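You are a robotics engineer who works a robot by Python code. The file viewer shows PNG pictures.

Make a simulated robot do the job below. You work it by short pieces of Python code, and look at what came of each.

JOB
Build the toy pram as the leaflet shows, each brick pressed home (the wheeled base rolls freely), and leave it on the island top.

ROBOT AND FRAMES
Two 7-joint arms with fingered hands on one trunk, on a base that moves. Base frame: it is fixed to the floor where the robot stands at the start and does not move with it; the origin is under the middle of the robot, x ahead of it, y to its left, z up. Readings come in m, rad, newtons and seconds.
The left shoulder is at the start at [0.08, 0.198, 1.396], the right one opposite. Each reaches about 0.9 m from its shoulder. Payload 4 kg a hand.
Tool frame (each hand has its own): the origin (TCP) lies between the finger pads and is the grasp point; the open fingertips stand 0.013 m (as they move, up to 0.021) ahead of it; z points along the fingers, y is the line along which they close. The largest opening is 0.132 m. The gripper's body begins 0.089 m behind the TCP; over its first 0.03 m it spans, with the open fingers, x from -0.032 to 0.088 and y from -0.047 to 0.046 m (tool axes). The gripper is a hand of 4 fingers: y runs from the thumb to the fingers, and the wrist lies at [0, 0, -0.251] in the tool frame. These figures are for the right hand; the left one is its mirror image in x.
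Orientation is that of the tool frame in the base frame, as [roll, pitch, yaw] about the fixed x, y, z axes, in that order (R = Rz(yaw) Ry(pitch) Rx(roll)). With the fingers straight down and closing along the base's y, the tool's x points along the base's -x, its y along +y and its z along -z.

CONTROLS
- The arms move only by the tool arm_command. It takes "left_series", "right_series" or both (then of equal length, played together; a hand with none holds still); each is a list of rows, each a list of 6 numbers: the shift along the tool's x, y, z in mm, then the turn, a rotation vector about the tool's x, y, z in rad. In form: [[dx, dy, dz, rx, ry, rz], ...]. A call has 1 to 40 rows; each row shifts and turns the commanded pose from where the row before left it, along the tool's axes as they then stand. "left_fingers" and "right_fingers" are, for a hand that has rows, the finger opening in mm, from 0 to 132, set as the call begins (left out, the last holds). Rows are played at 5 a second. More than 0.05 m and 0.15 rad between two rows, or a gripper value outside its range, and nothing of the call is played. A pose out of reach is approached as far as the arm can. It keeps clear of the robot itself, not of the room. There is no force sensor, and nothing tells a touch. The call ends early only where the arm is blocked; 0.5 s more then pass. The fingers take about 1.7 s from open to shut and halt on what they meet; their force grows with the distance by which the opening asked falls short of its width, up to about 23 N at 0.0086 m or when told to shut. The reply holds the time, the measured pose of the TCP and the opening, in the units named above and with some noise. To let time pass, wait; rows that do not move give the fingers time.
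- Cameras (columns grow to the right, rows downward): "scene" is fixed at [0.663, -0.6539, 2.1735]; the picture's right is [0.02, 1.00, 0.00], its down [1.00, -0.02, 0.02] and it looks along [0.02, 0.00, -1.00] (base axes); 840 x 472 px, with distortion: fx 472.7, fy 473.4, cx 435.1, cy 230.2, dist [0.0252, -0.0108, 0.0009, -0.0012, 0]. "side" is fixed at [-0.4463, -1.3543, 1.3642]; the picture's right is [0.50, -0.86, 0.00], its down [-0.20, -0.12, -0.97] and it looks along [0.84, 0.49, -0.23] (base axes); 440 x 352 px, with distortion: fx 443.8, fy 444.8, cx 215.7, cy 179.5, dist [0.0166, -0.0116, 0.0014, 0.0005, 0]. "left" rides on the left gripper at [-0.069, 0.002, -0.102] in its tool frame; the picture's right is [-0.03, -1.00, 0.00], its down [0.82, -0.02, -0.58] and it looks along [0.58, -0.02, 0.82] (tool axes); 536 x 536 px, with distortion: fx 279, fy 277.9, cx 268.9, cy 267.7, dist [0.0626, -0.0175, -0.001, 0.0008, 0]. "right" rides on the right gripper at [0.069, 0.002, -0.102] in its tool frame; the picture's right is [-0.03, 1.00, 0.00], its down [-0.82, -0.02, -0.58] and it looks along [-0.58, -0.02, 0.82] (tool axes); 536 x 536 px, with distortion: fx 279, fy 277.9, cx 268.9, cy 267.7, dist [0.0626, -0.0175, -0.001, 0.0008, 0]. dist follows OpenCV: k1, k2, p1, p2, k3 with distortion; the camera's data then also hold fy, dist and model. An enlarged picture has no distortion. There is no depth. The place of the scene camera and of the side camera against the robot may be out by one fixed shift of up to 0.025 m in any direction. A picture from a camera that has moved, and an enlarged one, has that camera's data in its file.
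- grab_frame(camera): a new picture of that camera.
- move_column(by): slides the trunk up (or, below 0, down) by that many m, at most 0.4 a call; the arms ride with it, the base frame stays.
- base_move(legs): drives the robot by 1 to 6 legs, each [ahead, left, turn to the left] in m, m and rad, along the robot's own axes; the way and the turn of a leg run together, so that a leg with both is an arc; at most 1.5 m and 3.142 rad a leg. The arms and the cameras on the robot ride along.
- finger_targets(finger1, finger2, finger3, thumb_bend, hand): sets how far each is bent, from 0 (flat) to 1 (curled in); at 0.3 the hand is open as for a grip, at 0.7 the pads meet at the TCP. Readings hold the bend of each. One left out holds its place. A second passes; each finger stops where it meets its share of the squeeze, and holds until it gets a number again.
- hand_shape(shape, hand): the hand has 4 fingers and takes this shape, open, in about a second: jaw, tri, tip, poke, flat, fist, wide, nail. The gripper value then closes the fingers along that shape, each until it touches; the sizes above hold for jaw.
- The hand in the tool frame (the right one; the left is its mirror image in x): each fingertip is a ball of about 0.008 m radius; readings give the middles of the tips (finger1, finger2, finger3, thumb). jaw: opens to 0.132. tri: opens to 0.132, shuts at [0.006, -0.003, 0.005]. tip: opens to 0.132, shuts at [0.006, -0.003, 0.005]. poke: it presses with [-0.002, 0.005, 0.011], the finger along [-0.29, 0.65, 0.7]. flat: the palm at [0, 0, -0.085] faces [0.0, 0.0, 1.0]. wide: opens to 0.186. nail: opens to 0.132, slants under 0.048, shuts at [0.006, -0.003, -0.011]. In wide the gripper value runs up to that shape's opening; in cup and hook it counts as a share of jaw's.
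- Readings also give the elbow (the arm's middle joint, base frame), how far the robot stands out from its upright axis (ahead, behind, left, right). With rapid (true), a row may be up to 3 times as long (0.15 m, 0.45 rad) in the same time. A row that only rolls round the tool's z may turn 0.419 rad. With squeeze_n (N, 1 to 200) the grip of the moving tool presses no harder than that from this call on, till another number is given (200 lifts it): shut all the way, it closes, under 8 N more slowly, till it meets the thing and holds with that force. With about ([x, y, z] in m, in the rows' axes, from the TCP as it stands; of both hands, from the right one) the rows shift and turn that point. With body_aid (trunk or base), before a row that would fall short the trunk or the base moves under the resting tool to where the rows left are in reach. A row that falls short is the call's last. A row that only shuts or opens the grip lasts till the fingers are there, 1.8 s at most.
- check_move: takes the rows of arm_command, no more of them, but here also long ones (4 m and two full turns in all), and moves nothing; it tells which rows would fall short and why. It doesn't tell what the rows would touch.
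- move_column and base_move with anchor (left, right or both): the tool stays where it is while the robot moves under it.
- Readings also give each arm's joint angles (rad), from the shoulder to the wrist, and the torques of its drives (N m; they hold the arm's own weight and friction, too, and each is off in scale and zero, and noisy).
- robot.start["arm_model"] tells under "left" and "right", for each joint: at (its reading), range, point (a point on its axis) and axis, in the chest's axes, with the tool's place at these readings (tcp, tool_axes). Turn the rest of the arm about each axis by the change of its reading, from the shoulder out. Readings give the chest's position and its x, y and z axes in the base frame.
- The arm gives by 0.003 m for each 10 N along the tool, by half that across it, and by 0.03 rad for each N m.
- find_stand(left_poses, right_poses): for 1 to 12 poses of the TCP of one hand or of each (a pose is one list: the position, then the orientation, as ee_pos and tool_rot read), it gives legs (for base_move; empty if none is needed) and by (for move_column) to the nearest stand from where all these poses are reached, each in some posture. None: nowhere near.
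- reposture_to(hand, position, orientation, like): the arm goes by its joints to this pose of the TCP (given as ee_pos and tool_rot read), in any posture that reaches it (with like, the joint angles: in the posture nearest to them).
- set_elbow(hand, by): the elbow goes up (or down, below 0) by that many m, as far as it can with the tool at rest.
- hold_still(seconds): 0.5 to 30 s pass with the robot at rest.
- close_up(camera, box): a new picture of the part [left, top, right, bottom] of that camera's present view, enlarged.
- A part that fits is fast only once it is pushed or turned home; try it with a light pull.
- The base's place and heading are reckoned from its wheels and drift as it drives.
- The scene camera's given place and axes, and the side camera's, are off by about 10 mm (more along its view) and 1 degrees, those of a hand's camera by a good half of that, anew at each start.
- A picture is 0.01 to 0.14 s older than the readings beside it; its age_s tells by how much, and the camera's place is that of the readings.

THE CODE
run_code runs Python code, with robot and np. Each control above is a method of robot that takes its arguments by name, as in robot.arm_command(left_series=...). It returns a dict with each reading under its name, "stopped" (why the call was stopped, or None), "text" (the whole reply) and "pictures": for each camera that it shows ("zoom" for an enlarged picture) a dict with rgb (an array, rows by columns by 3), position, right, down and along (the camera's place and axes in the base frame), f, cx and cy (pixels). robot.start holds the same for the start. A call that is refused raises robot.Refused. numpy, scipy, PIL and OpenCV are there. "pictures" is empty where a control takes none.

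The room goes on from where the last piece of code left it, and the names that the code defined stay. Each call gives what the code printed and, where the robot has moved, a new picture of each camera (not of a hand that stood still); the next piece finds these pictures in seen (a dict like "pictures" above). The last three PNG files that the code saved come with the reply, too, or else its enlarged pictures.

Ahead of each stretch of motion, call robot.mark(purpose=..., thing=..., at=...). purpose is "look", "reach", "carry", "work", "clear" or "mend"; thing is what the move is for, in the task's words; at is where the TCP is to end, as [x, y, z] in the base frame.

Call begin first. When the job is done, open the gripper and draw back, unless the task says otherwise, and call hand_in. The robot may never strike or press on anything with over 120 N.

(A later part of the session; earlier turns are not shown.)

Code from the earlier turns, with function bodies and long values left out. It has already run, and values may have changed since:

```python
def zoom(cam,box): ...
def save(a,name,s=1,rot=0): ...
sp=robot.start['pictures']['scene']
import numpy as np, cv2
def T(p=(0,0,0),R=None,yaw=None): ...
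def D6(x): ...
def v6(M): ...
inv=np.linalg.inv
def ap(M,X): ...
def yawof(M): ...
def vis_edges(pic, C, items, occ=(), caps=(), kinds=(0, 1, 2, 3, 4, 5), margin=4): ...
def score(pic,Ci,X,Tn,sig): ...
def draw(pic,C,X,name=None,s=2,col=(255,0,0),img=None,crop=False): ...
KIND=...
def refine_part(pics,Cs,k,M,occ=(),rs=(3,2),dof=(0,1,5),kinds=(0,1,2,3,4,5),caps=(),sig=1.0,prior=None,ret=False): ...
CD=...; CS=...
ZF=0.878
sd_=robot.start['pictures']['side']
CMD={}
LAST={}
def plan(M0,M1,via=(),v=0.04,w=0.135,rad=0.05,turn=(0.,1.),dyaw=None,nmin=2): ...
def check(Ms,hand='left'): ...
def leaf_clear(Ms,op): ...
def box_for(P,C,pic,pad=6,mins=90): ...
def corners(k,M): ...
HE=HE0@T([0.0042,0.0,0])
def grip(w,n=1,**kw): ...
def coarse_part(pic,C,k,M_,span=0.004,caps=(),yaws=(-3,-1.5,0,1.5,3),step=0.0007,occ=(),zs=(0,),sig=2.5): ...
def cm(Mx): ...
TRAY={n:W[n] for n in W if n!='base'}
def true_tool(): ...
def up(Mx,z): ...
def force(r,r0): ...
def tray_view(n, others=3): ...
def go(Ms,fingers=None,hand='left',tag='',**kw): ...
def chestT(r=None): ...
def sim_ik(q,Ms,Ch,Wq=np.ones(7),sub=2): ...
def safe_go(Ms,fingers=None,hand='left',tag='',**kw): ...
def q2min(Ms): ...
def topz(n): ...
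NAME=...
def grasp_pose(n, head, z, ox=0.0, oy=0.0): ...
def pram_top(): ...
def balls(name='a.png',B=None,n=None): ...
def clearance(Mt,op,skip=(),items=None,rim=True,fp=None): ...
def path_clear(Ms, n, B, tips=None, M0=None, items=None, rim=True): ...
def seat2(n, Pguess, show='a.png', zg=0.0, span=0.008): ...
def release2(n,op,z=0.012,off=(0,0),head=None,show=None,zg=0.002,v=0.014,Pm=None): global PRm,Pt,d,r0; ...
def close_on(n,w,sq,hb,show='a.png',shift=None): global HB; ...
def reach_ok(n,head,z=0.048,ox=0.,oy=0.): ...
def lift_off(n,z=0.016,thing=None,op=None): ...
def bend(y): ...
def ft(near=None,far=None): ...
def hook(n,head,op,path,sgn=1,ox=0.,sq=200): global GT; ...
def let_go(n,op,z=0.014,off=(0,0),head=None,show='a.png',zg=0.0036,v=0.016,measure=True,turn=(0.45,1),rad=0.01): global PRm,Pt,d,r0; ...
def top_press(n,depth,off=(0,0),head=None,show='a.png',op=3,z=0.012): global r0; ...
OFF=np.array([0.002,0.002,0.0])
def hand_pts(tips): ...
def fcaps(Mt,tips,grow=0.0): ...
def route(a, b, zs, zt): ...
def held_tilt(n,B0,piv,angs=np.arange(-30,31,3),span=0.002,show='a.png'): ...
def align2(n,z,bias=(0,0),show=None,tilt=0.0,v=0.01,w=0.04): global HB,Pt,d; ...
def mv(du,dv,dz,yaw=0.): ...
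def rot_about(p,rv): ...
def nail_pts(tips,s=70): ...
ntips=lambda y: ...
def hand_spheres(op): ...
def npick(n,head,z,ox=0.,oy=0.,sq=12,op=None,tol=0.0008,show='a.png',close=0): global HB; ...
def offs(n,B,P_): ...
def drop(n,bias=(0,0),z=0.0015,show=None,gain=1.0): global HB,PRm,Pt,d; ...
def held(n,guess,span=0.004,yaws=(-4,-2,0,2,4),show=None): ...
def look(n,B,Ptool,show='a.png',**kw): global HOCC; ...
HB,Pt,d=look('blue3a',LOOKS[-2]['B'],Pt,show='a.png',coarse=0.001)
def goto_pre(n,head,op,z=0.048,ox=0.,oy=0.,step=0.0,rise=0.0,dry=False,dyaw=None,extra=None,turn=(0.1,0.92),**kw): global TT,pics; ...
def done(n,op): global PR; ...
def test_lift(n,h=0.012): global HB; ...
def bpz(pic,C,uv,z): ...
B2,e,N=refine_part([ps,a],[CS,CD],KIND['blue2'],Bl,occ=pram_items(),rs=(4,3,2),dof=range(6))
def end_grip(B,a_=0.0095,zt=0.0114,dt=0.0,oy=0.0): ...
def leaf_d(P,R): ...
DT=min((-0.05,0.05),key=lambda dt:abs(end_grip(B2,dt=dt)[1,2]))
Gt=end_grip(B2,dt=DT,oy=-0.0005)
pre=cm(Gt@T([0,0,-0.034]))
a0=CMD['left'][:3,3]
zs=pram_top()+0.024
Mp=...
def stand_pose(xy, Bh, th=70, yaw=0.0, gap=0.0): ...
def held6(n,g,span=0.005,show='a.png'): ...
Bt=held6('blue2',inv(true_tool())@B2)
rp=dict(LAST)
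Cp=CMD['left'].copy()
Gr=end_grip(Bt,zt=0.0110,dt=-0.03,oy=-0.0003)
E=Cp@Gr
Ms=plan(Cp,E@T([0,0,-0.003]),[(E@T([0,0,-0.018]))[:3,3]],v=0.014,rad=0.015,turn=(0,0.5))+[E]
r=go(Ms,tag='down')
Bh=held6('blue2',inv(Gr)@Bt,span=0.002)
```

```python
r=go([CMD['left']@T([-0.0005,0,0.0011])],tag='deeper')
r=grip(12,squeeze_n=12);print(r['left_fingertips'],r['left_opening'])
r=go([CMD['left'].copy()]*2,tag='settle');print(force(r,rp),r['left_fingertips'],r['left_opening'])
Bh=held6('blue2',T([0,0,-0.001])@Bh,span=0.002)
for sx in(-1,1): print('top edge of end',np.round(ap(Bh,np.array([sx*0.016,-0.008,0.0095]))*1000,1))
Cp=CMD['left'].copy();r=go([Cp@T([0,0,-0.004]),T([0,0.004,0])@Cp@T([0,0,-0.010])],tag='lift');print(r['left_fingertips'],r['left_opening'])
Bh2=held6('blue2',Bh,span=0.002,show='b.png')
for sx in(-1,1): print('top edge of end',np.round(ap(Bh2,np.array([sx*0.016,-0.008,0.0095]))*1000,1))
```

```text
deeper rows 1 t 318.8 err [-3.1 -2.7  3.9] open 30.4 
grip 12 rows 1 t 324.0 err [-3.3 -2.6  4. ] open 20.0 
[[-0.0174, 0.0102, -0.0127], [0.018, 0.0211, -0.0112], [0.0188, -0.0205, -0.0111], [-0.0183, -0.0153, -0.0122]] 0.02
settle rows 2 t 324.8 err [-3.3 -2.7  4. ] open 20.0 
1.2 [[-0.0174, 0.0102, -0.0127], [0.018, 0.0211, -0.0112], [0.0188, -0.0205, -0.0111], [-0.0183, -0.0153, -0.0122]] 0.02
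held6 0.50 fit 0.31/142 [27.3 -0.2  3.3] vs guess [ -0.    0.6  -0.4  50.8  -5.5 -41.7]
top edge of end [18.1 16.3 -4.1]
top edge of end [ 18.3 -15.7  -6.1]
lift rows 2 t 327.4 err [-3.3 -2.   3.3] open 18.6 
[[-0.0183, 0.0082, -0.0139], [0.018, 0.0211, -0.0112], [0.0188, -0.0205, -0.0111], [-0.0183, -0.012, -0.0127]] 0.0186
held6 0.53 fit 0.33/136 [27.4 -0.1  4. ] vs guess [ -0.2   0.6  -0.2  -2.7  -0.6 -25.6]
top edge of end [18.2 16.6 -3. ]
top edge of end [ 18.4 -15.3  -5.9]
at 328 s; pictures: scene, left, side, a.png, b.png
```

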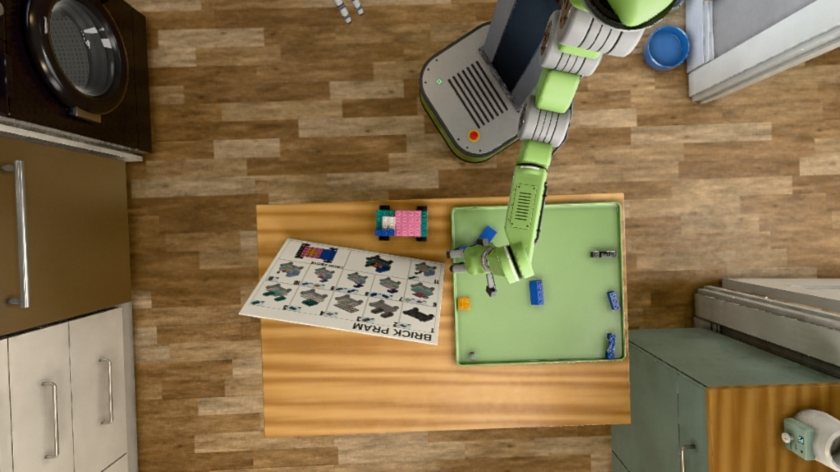

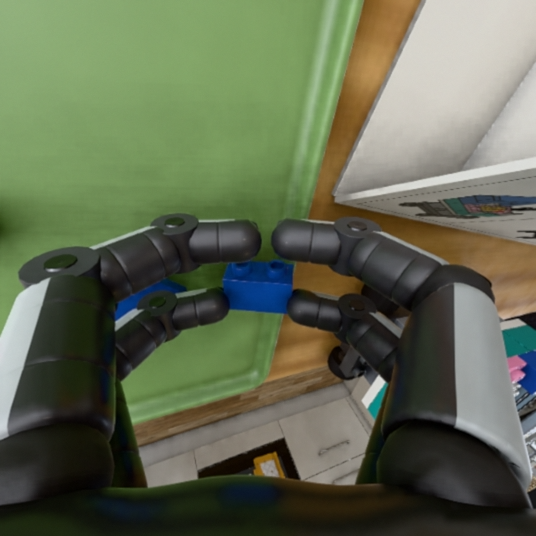

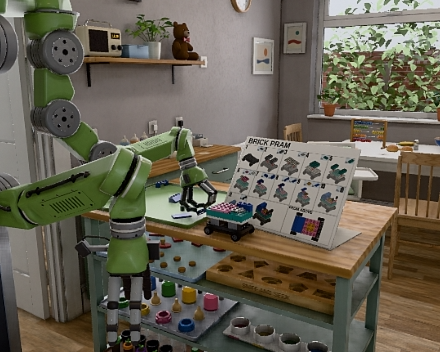

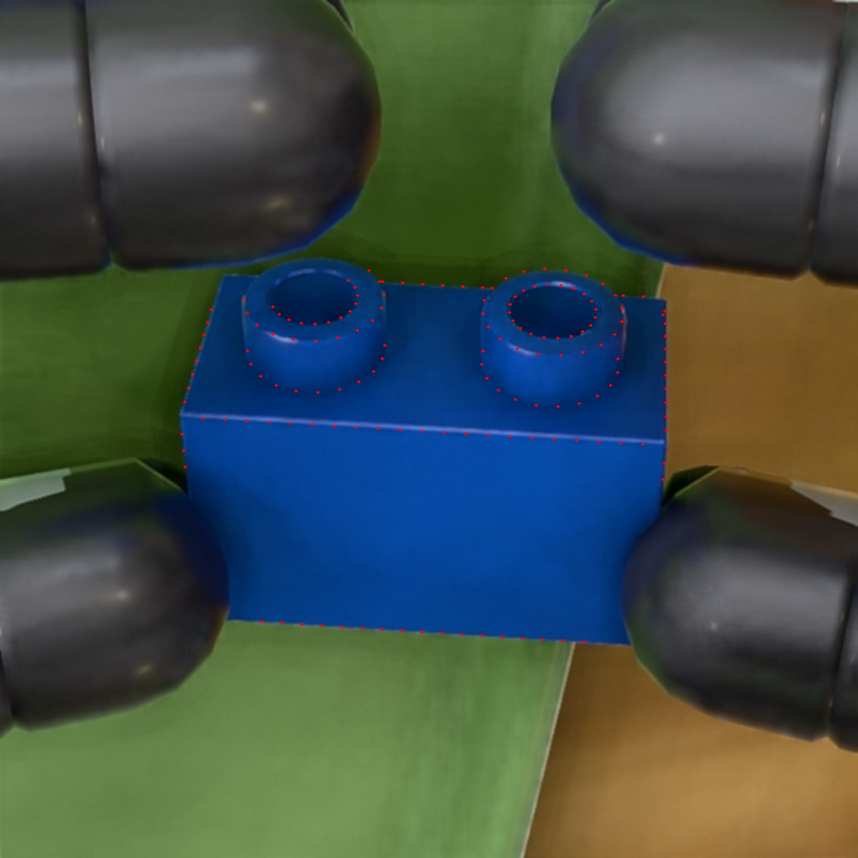

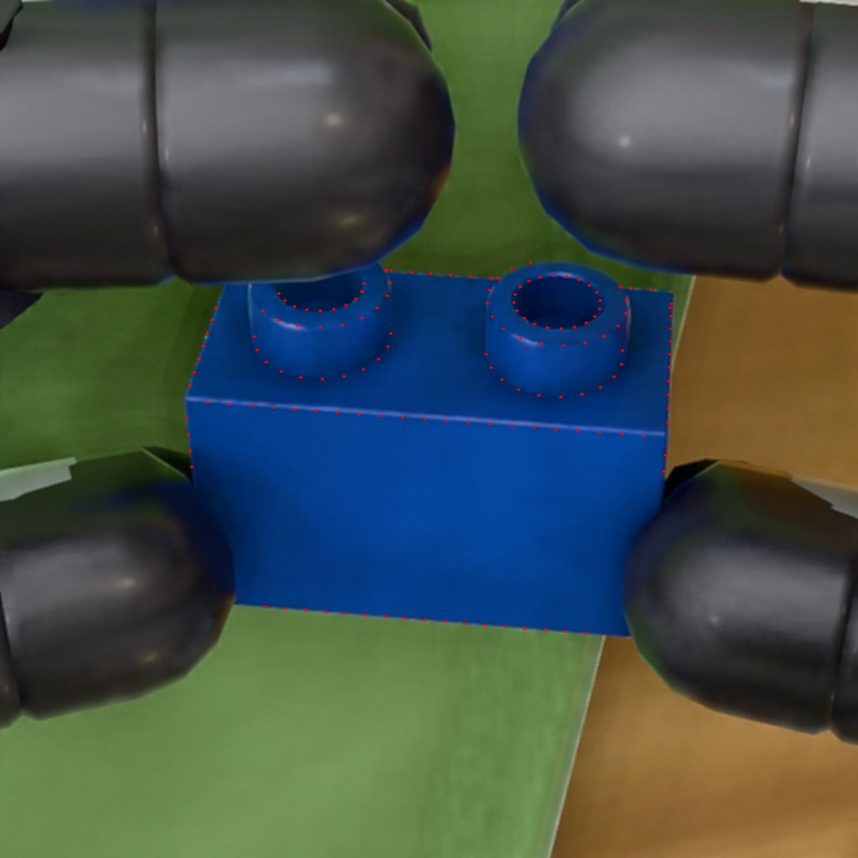

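```python
Cg=Cp.copy();Cd=Cg@T([0,0,0.0012])@D6(np.array([0,0,0,0.035,0,0]))
r=go([Cg@T([0,0,-0.003]),Cg],tag='back')
r=go([Cg,Cd],fingers=31,tag='ease',squeeze_n=200);print(force(r,rp),r['left_fingertips'])
Bh=held6('blue2',Bh,span=0.002)
for sx in(-1,1): print('top edge of end',np.round(ap(Bh,np.array([sx*0.016,-0.008,0.0095]))*1000,1))
```

```text
back rows 2 t 328.5 err [-3.7 -3.1  4.3] open 16.3 
ease rows 2 t 330.0 err [-1.3 -2.   6.9] open 30.7 
5.6 [[-0.017, 0.0226, -0.0104], [0.0185, 0.0227, -0.0111], [0.0172, -0.0243, -0.0095], [-0.018, -0.0228, -0.0109]]
held6 0.46 fit 0.32/167 [27.6  0.4  3.6] vs guess [ -0.6   0.2  -0.3 -55.7   7.7  64.4]
top edge of end [17.8 16.3 -4.4]
top edge of end [ 18.2 -15.7  -4.4]
at 330 s; pictures: scene, left, side, a.png
```

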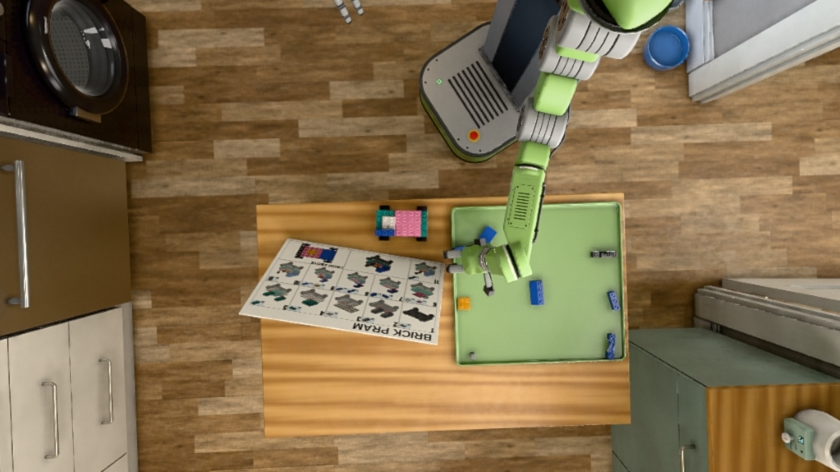

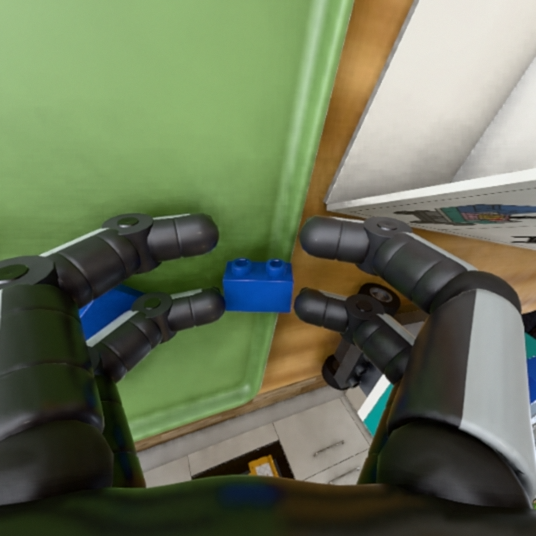

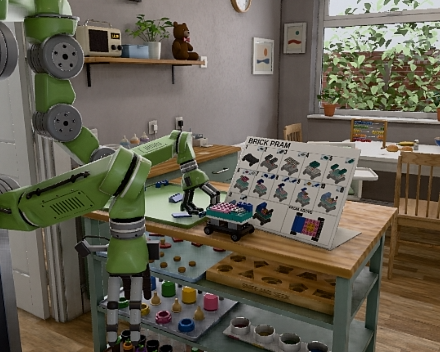

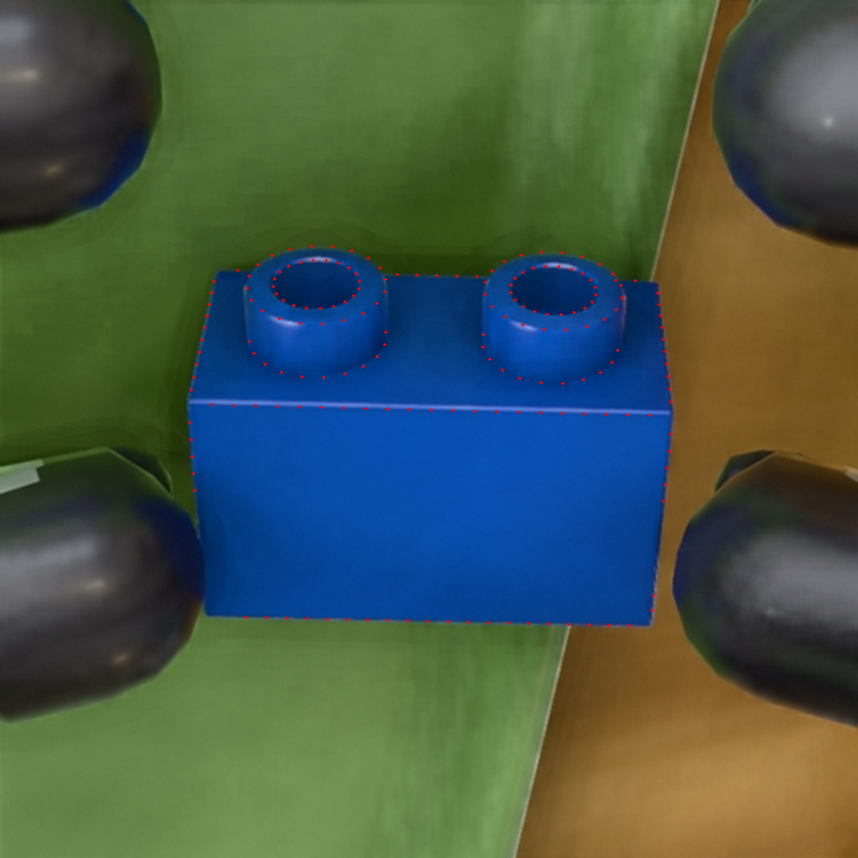

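```python
r=grip(0,squeeze_n=6);print(force(r,rp),r['left_fingertips'],r['left_opening'])
Bh=held6('blue2',T([0,0,-0.001])@Bh,span=0.002)
for sx in(-1,1): print('top edge of end',np.round(ap(Bh,np.array([sx*0.016,-0.008,0.0095]))*1000,1))
```

```text
grip 0 rows 1 t 335.2 err [-1.2 -2.5  6.7] open 10.1 
5.0 [[-0.018, 0.0041, -0.0114], [0.0179, 0.0216, -0.0116], [0.0182, -0.0201, -0.0119], [-0.0177, -0.0077, -0.0109]] 0.0101
held6 0.53 fit 0.15/104 [27.4  0.3  3. ] vs guess [  0.1   0.4   0.2  -4.4  -8.7 -18. ]
top edge of end [17.7 16.4 -4.6]
top edge of end [ 17.8 -15.6  -5.2]
at 336 s; pictures: scene, left, side, a.png
```

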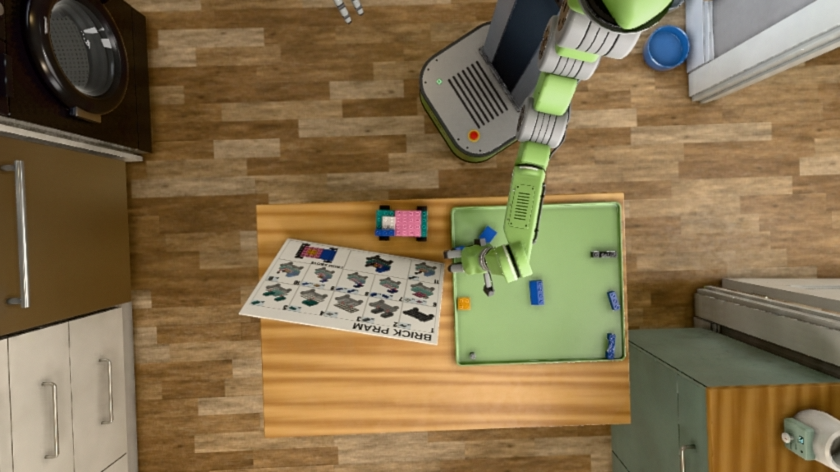

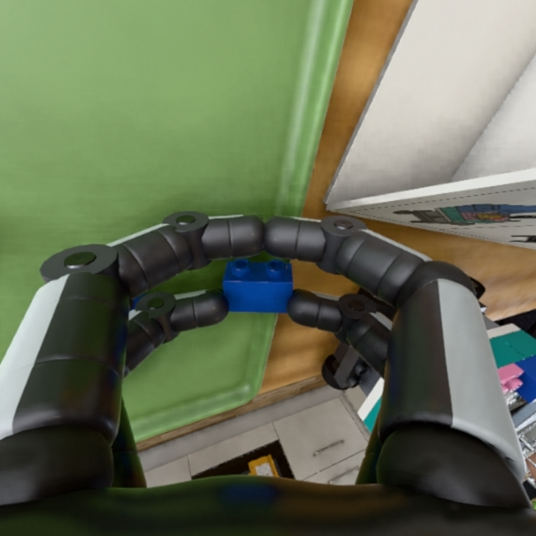

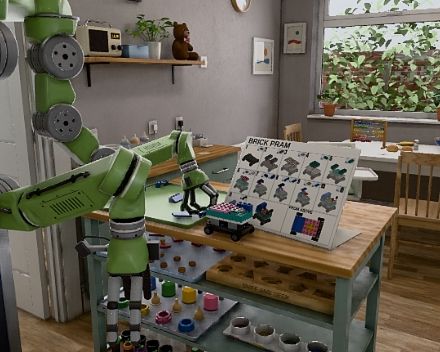

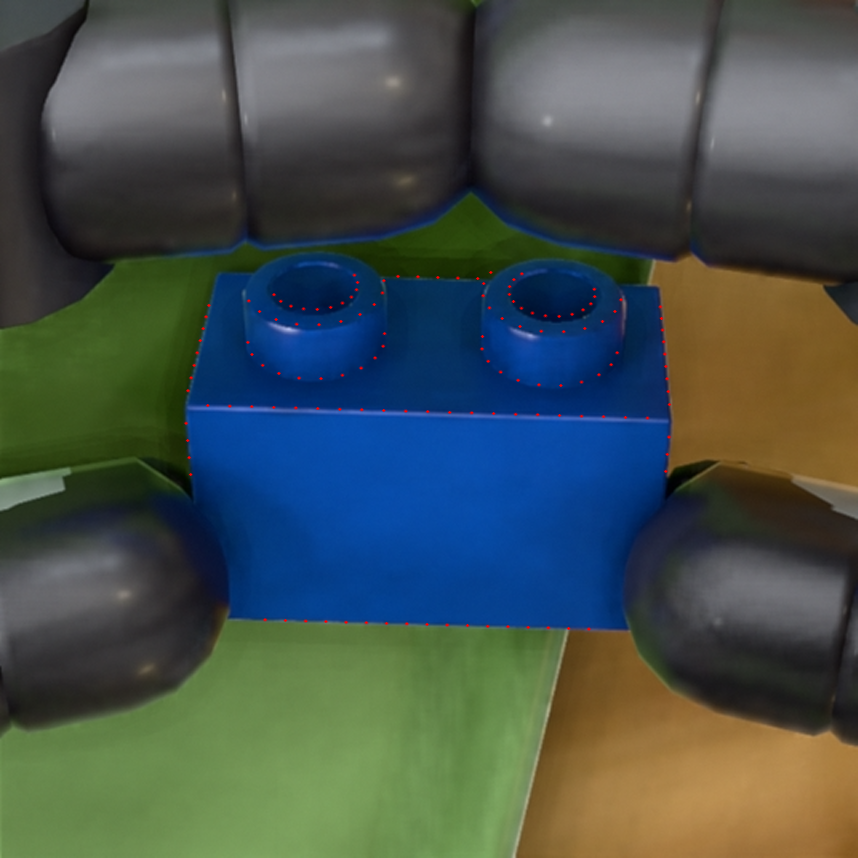

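```python
XY=(0.853,-0.545)
St0,Bw0=stand_pose(XY,Bh,0,0.0);Cp=CMD['left'].copy();E=cm(St0)
Ms=[up(Cp,0.004)]+plan(up(Cp,0.004),up(E,0.002),[Cp[:3,3]+[0.004,0.010,0.014],E[:3,3]+[-0.02,-0.012,0.009]],v=0.028,rad=0.03,turn=(0.08,0.85))+[up(E,-0.001)]
low=[round(float((corners(KIND['blue2'],T(-OFF)@m@Bh)[:,2].min()-ZF)*1000),1) for m in Ms];print(low,path_clear(Ms,'blue2',Bh),leaf_clear(Ms,0.026))
St,Bw=stand_pose(XY,Bh,65,0.0);S,R,_=nail_pts(LAST['left_fingertips']);S2,R2=hand_spheres(0.026)
print('tilted',clearance(St,0,['blue2'],fp=(np.vstack([S,S2[16:]]),np.r_[R,R2[16:]],None)),((ap(St,S)[:,2]-R).min()-ZF)*1000,((ap(St,S2[16:])[:,2]-R2[16:]).min()-ZF)*1000)
robot.mark(purpose='mend',thing=NAME['blue2'],at=[float(v) for v in E[:3,3]])
r=safe_go(Ms,tag='to middle');print(force(r,rp),r['left_fingertips'])
Bh=held6('blue2',Bh,span=0.002)
for sx in(-1,1): print('top edge of end',np.round(ap(Bh,np.array([sx*0.016,-0.008,0.0095]))*1000,1))
```

```text
[-0.5, 3.5, 8.4, 8.9, 8.7, 7.4, 3.7, 2.0, -1.0] [(0, {'tile': -0.9}), (1, {'tile': 3.1})] 0.015342328645217168
tilted {} 8.490858801281531 8.350533867259703
to middle rows 9 t 339.6 err [-1.6  0.6  4.5] open 9.6 
-3.8 [[-0.0174, 0.0031, -0.0113], [0.0182, 0.0224, -0.0112], [0.0182, -0.0201, -0.0119], [-0.0177, -0.0077, -0.0109]]
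held6 0.53 fit 0.26/94 [27.1  0.8  4.4] vs guess [-0.5  1.3  0.3  6.1 -7.6 -4.1]
top edge of end [17.6 17.  -3.2]
top edge of end [ 17.4 -14.9  -4. ]
at 341 s; pictures: scene, left, side, a.png
```

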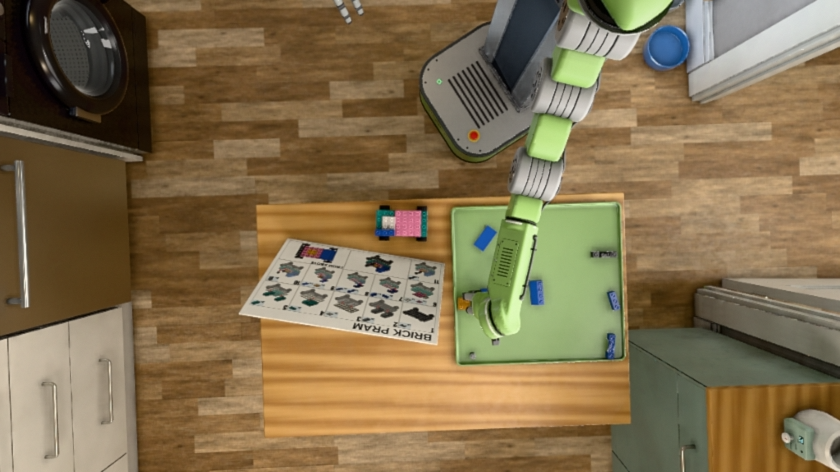

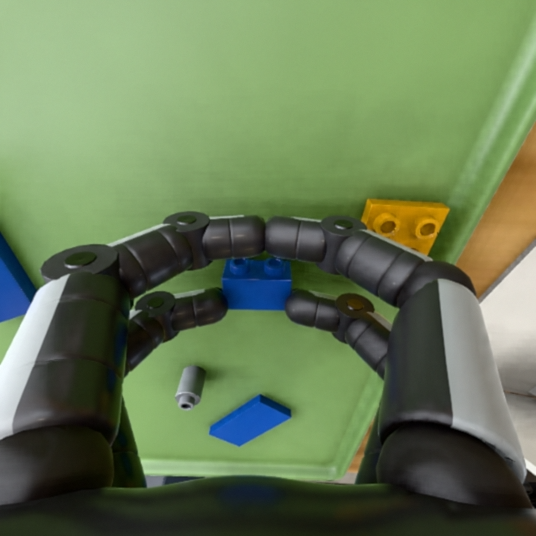

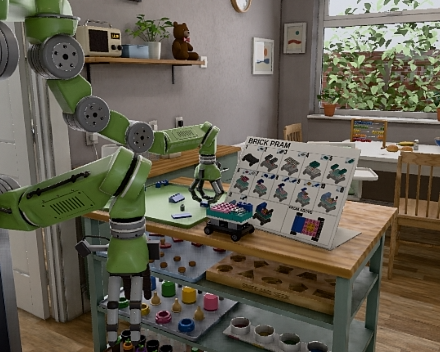

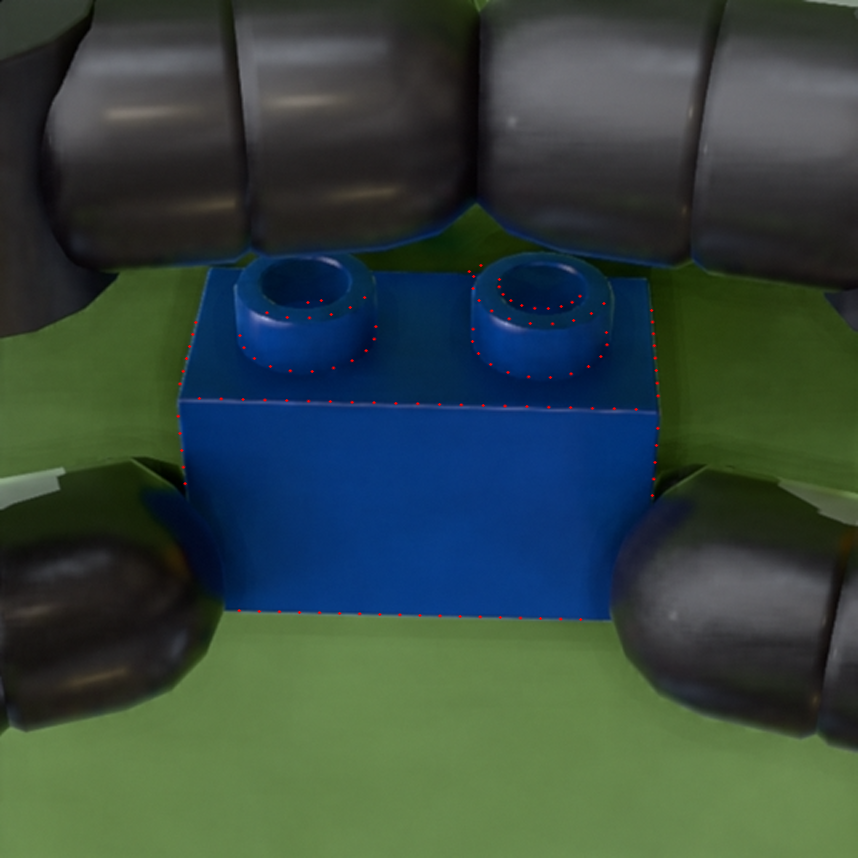

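```python
rq=dict(LAST);Cp=CMD['left'].copy();r=go([up(Cp,-0.002),up(Cp,-0.0045)],tag='deeper');print(force(r,rq),r['left_fingertips'])
Bh=held6('blue2',T([0,0,-0.001])@Bh,span=0.0014)
for sx in(-1,1): print('top edge of end',np.round(ap(Bh,np.array([sx*0.016,-0.008,0.0095]))*1000,1))
print('lowest by cmd',(corners(KIND['blue2'],true_tool()@Bh)[:,2].min()-ZF)*1000)
```

```text
deeper rows 2 t 343.4 err [-2.9 -1.5  8.1] open 10.1 
4.1 [[-0.0174, 0.0031, -0.0113], [0.0176, 0.0214, -0.0117], [0.0181, -0.0183, -0.0122], [-0.0177, -0.0077, -0.0109]]
held6 0.53 fit 0.25/96 [27.7  1.5  3.6] vs guess [ -0.7   0.2  -0.7 -19.    2.    0.5]
top edge of end [18.1 17.7 -3.8]
top edge of end [ 18.  -14.3  -4.5]
lowest by cmd -6.44474439821352
at 345 s; pictures: scene, side, a.png
```

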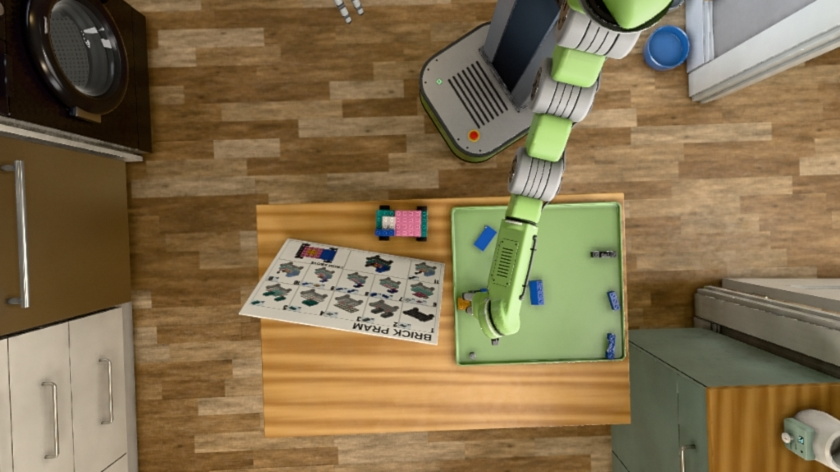

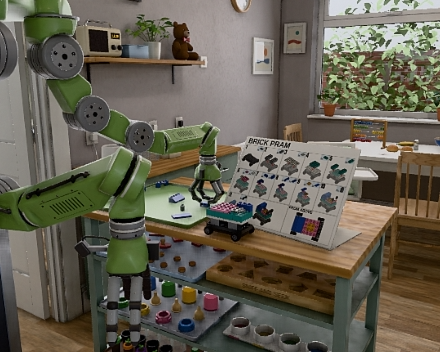

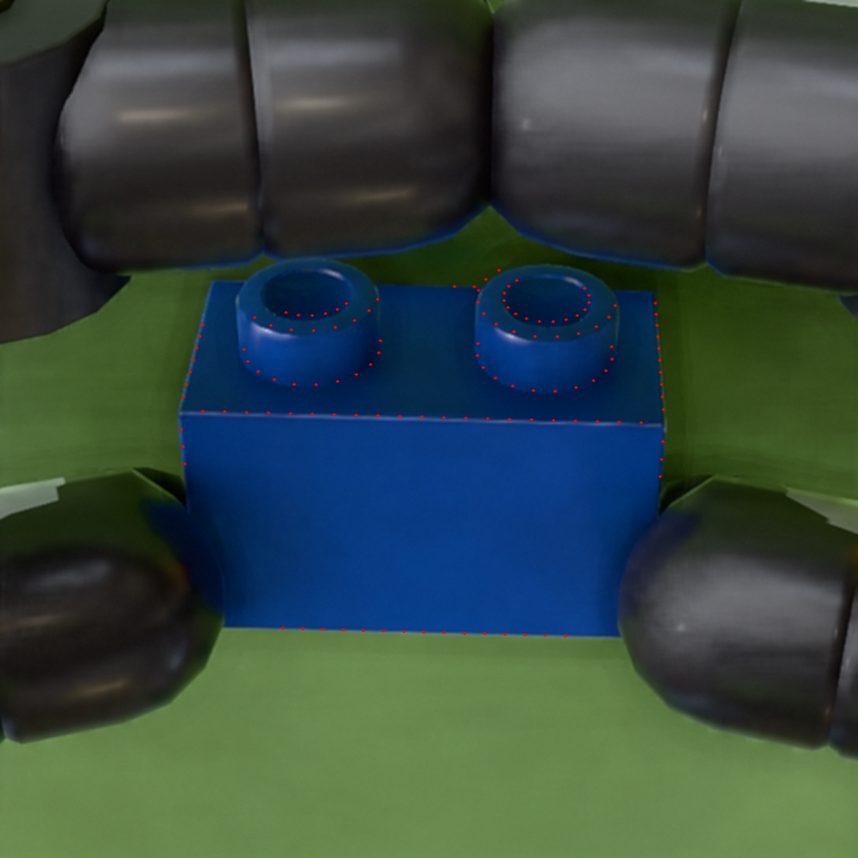

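```python
Bh=T([0,0,0.0005])@Bh;zo=-0.0030;Cp=CMD['left'].copy();Bw=true_tool()@Bh;xy=Bw[:2,3];yw=np.arctan2(Bw[1,2],Bw[0,2]);print(xy,yw)
SP=lambda th,gap:cm(stand_pose(xy,Bh,th,yw,gap+zo)[0])
Ms=[SP(0,0.001),SP(4,0.004)]+[SP(th,0.005) for th in np.linspace(11,60,7)]+[SP(65,0.004),SP(66,0.002)]
print(q2min(Ms),path_clear(Ms,None,None));r=safe_go(Ms,tag='turn up');print(r['left_fingertips'],r['left_joint angles'])
a=zoom('side',box_for(np.array([[*xy,0.875],[*xy,0.93]]),CD,sd_,pad=6,mins=40));save((255*(a['rgb']/255.)**0.6).astype(np.uint8),'b.png',2.5)
Bh2=held6('blue2',Bh,span=0.0014)
```

```text
[ 0.8526 -0.5438] 0.005511688672064578
-0.24 []
turn up rows 11 t 350.2 err [-3.3 -0.8  3.6] open 7.2 
[[-0.0174, 0.0031, -0.0113], [0.0182, 0.0162, -0.0138], [0.0184, -0.0141, -0.0128], [-0.0177, -0.0077, -0.0109]] [0.522, -0.227, 0.25, 1.47, 1.955, 0.737, -0.63]
held6 0.06 fit 0.20/22 [34.5  3.9  7.7] vs guess [ -2.5   3.7  -6.7 -50.3 129.7  85.7]
at 351 s; pictures: scene, left, side, b.png, a.png
```

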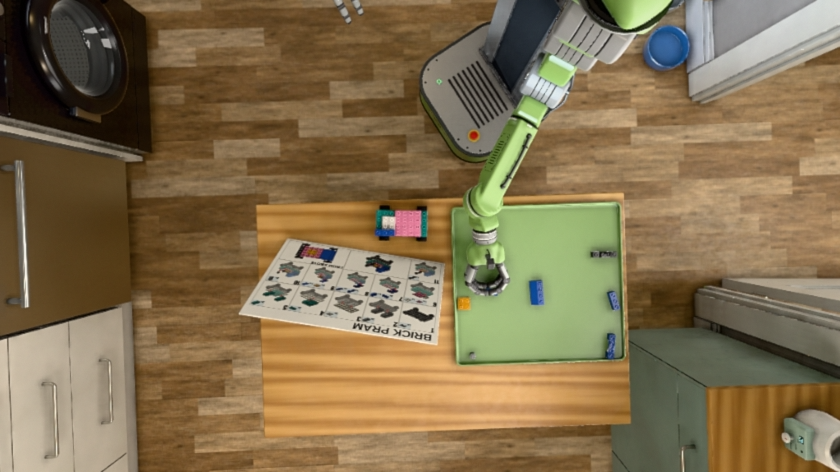

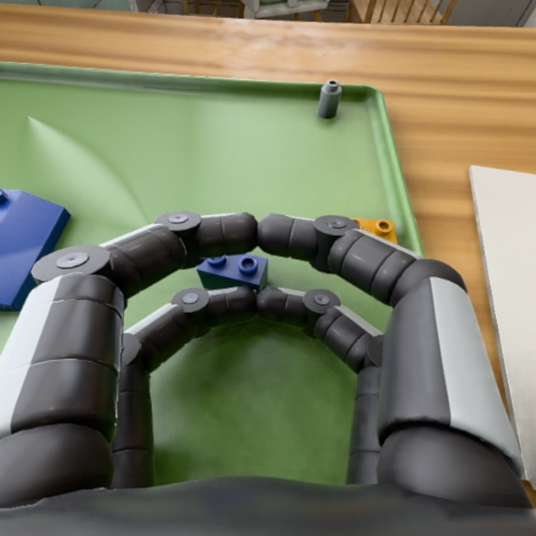

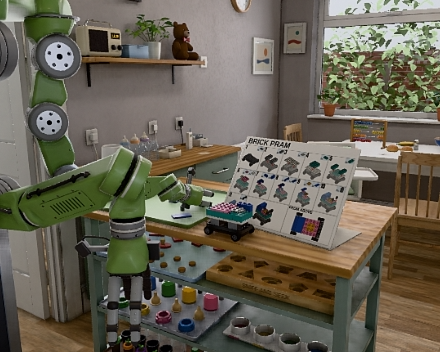

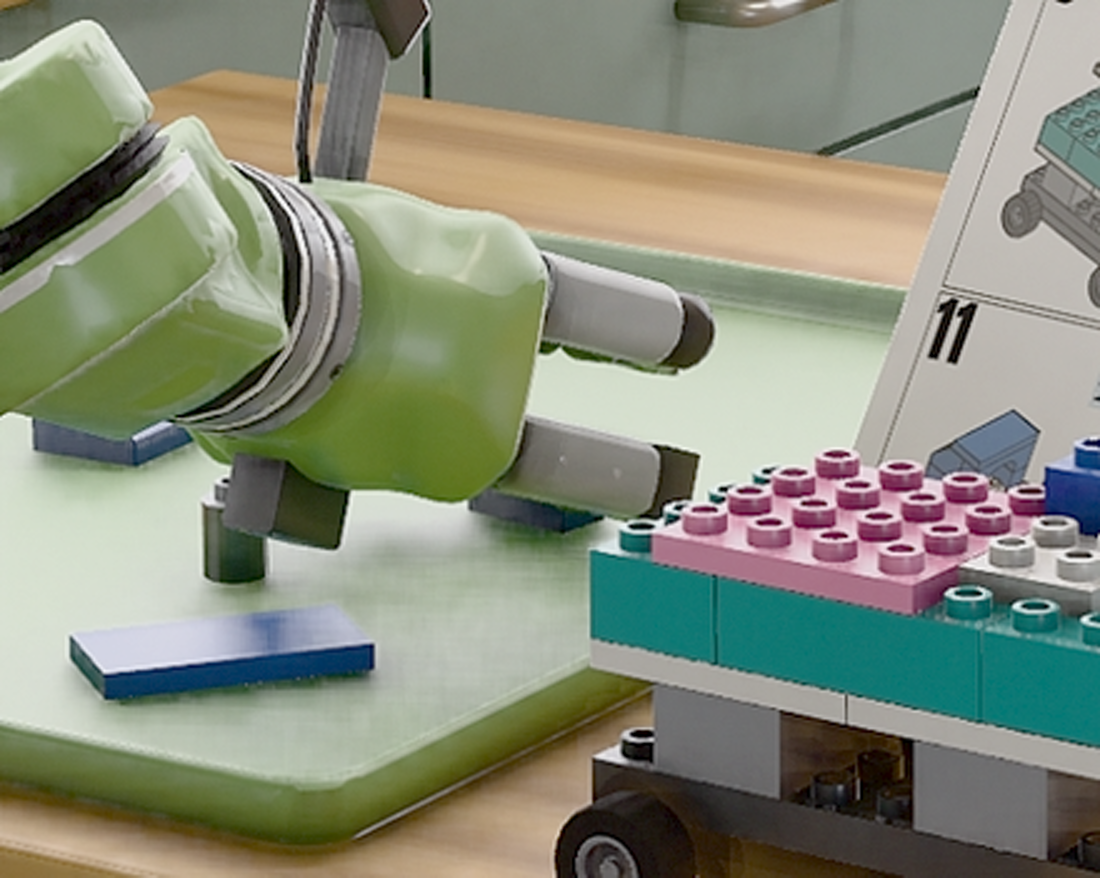

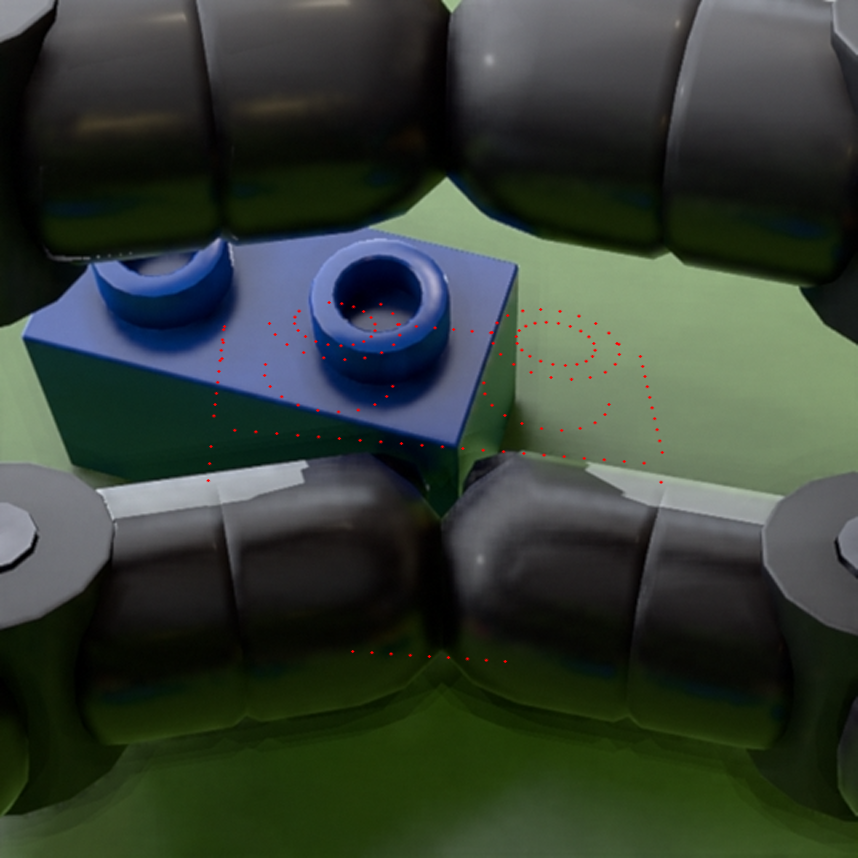

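```python
f=robot.grab_frame(camera='left')['pictures']['left'];Tt=T([0,0,0.003])@true_tool();C=Tt@HE;caps=fcaps(Tt,ntips(0.006),0)
g=T([0.862,-0.533,ZF],yaw=np.radians(72));p=zoom('left',box_for(corners(KIND['blue2'],g),C,f,pad=30))
s_,B=coarse_part(p,C,KIND['blue2'],g,0.012,caps,(-8,-4,0,4,8),0.001);B,e,N=refine_part([p],[C],KIND['blue2'],B,rs=(8,5,3),caps=caps);print(s_,e,N,B[:3,3],np.degrees(yawof(B)))
X,Tn,K=vis_edges(p,C,[(KIND['blue2'],B)],caps=caps);draw(p,C,X,'a.png',1.5)
TRAY['blue2']=B;h2=np.degrees(yawof(B))
print(clearance(grasp_pose('blue2',h2,0.0057,-0.018),0,['blue2'],fp=nail_pts(ntips(0.020))))
Cp=CMD['left'].copy();pre=cm(grasp_pose('blue2',h2,0.045,-0.018));M0=T([-0.008,0,0.012])@Cp
Ms=[T([-0.005,0,0.003])@Cp,M0]+plan(M0,pre,[[M0[0,3],M0[1,3],pre[2,3]+0.012]],rad=0.03,turn=(0.0,0.95));print(len(Ms),q2min(Ms),leaf_clear(Ms,0.024),path_clear(Ms,None,None,tips=ntips(0.02)),check(Ms)[:40])
```

```text
0.6112421226999488 0.6749055291984029 83 [ 0.8659 -0.5318  0.8815] 76.07230175437543
{}
18 -0.26 0.03534309082091483 [] every row is in reach
left fingertips at
at 351 s; pictures: scene, side, a.png
```

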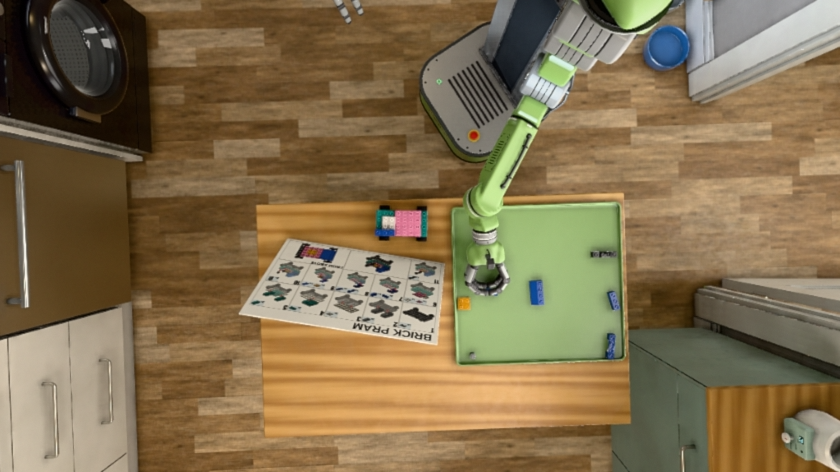

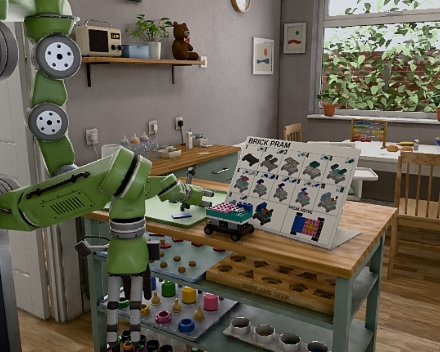

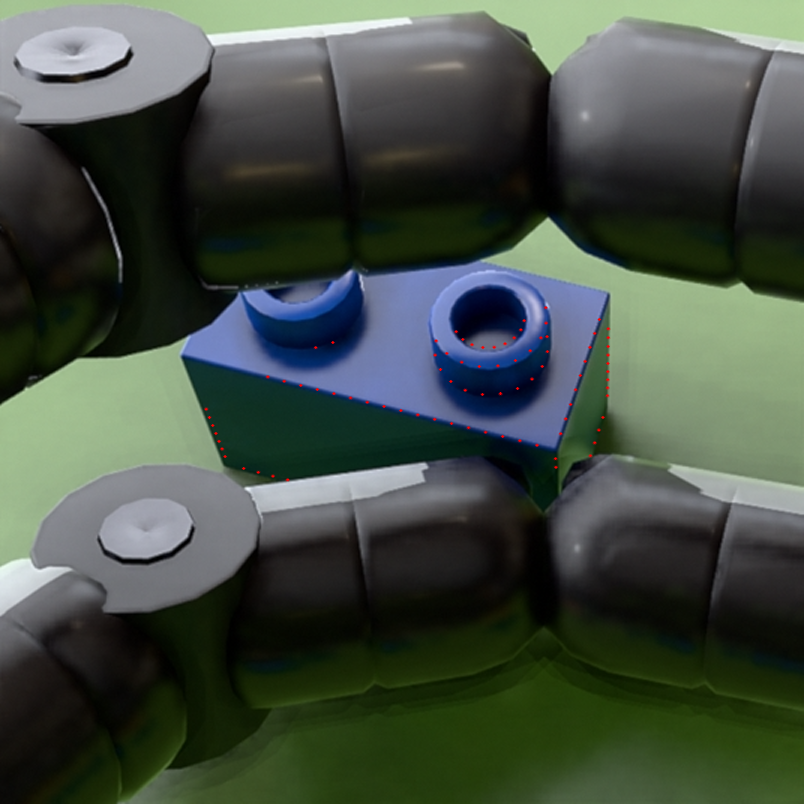

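```python
robot.mark(purpose='mend',thing=NAME['blue2'],at=[float(v) for v in cm(grasp_pose('blue2',h2,0.0057,-0.018))[:3,3]])
r=safe_go(Ms,fingers=23,tag='upright',squeeze_n=200)
ps=zoom('scene',box_for(np.vstack([corners(KIND[m],TRAY[m]) for m in('tile','round1')]),CS,sp,pad=10))
for m in('tile','round1'):
    s_,B=coarse_part(ps,CS,KIND[m],TRAY[m],0.004,(),(-4,-2,0,2,4));print(m,round(s_,2),np.round(v6(inv(TRAY[m])@B)*1000,1))
    if m=='tile' and s_>0.4: TRAY[m]=refine_part([ps],[CS],KIND[m],B)[0]
TT,pics=tray_view('blue2')
```

```text
upright rows 18 t 355.8 err [-2.1 -1.7  4.3] open 21.9 
tile 0.81 [ 0.2  0.2  0.   0.   0.  -0. ]
round1 0.12 [ 0.9  3.7  0.   0.   0.  -0. ]
tray view ['blue2', 'round1', 'yellow'] score 0.71 fit 0.47 true-cmd [ 1.6 -2.5  1.6] [ 0.8  0.3 -2. ] part moved [ 0.   0.  -0.9]
at 356 s; pictures: scene, left, side, n.png
```

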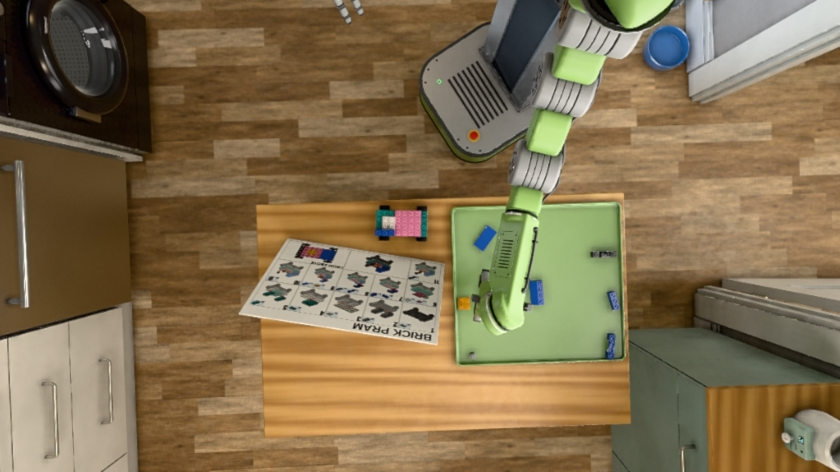

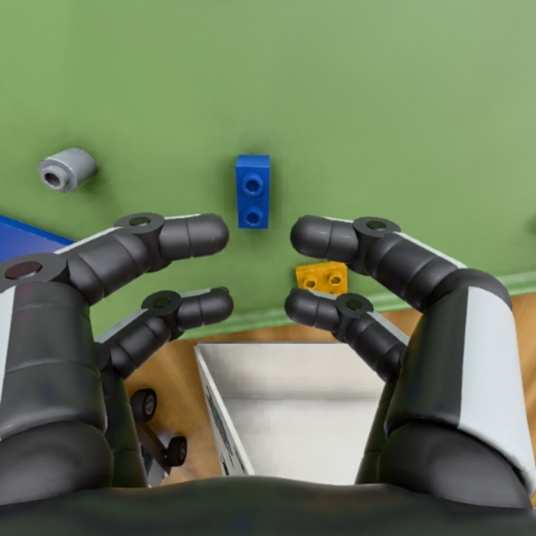

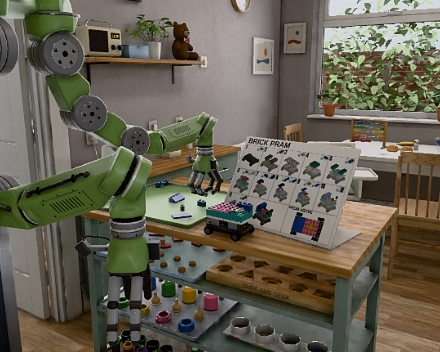

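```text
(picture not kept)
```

```python
r=npick('blue2',h2,0.0050,ox=-0.018,sq=10)
test_lift('blue2');balls('b.png',HB,'blue2')
```

```text
down rows 6 t 357.3 err [-2.4 -2.8  2.2] open 21.9 
held blue2 score 0.64 fit 0.39 N 194 pos [-18.2   0.2   4.5] vs guess [ 0.2  0.2  0.5  1.6  0.3 -3.3]
 F 0.3 [[-0.0179, 0.0185, -0.0113], [0.0181, 0.0194, -0.0112], [0.0177, -0.0184, -0.0112], [-0.0171, -0.0205, -0.0102]]
grip 0 rows 1 t 358.4 err [-2.3 -2.7  2.2] open 8.4 
 F -0.0 [[-0.0175, 0.0159, -0.0112], [0.0187, 0.0066, -0.0102], [0.0176, -0.0063, -0.0091], [-0.0181, -0.0162, -0.0099]]
held blue2 score 0.60 fit 0.39 N 183 pos [-18.   -0.4   4.6] vs guess [-0.1 -0.6 -0.   0.7  2.5  3. ]
 up [-0.003 -0.002 -1.   ]
lift rows 3 t 359.6 err [-3.7 -2.3  3.5] open 4.4 
[[-0.0183, 0.014, -0.0102], [0.0186, 0.0047, -0.0118], [0.0185, -0.0067, -0.0103], [-0.0181, -0.0129, -0.0102]]
sunk? [(-0.002, 0.59), (0, 0.63), (0.002, 0.56), (0.005, 0.44), (0.008, 0.25), (0.011, 0.11)]
held blue2 score 0.64 fit 0.29 N 179 pos [-17.8   0.2   4. ] vs guess [-0.   0.1  0.6 -3.3  6.7 -0.8]
 up [-0.009  0.001 -1.   ]
at 360 s; pictures: scene, left, side, a.png, b.png
```

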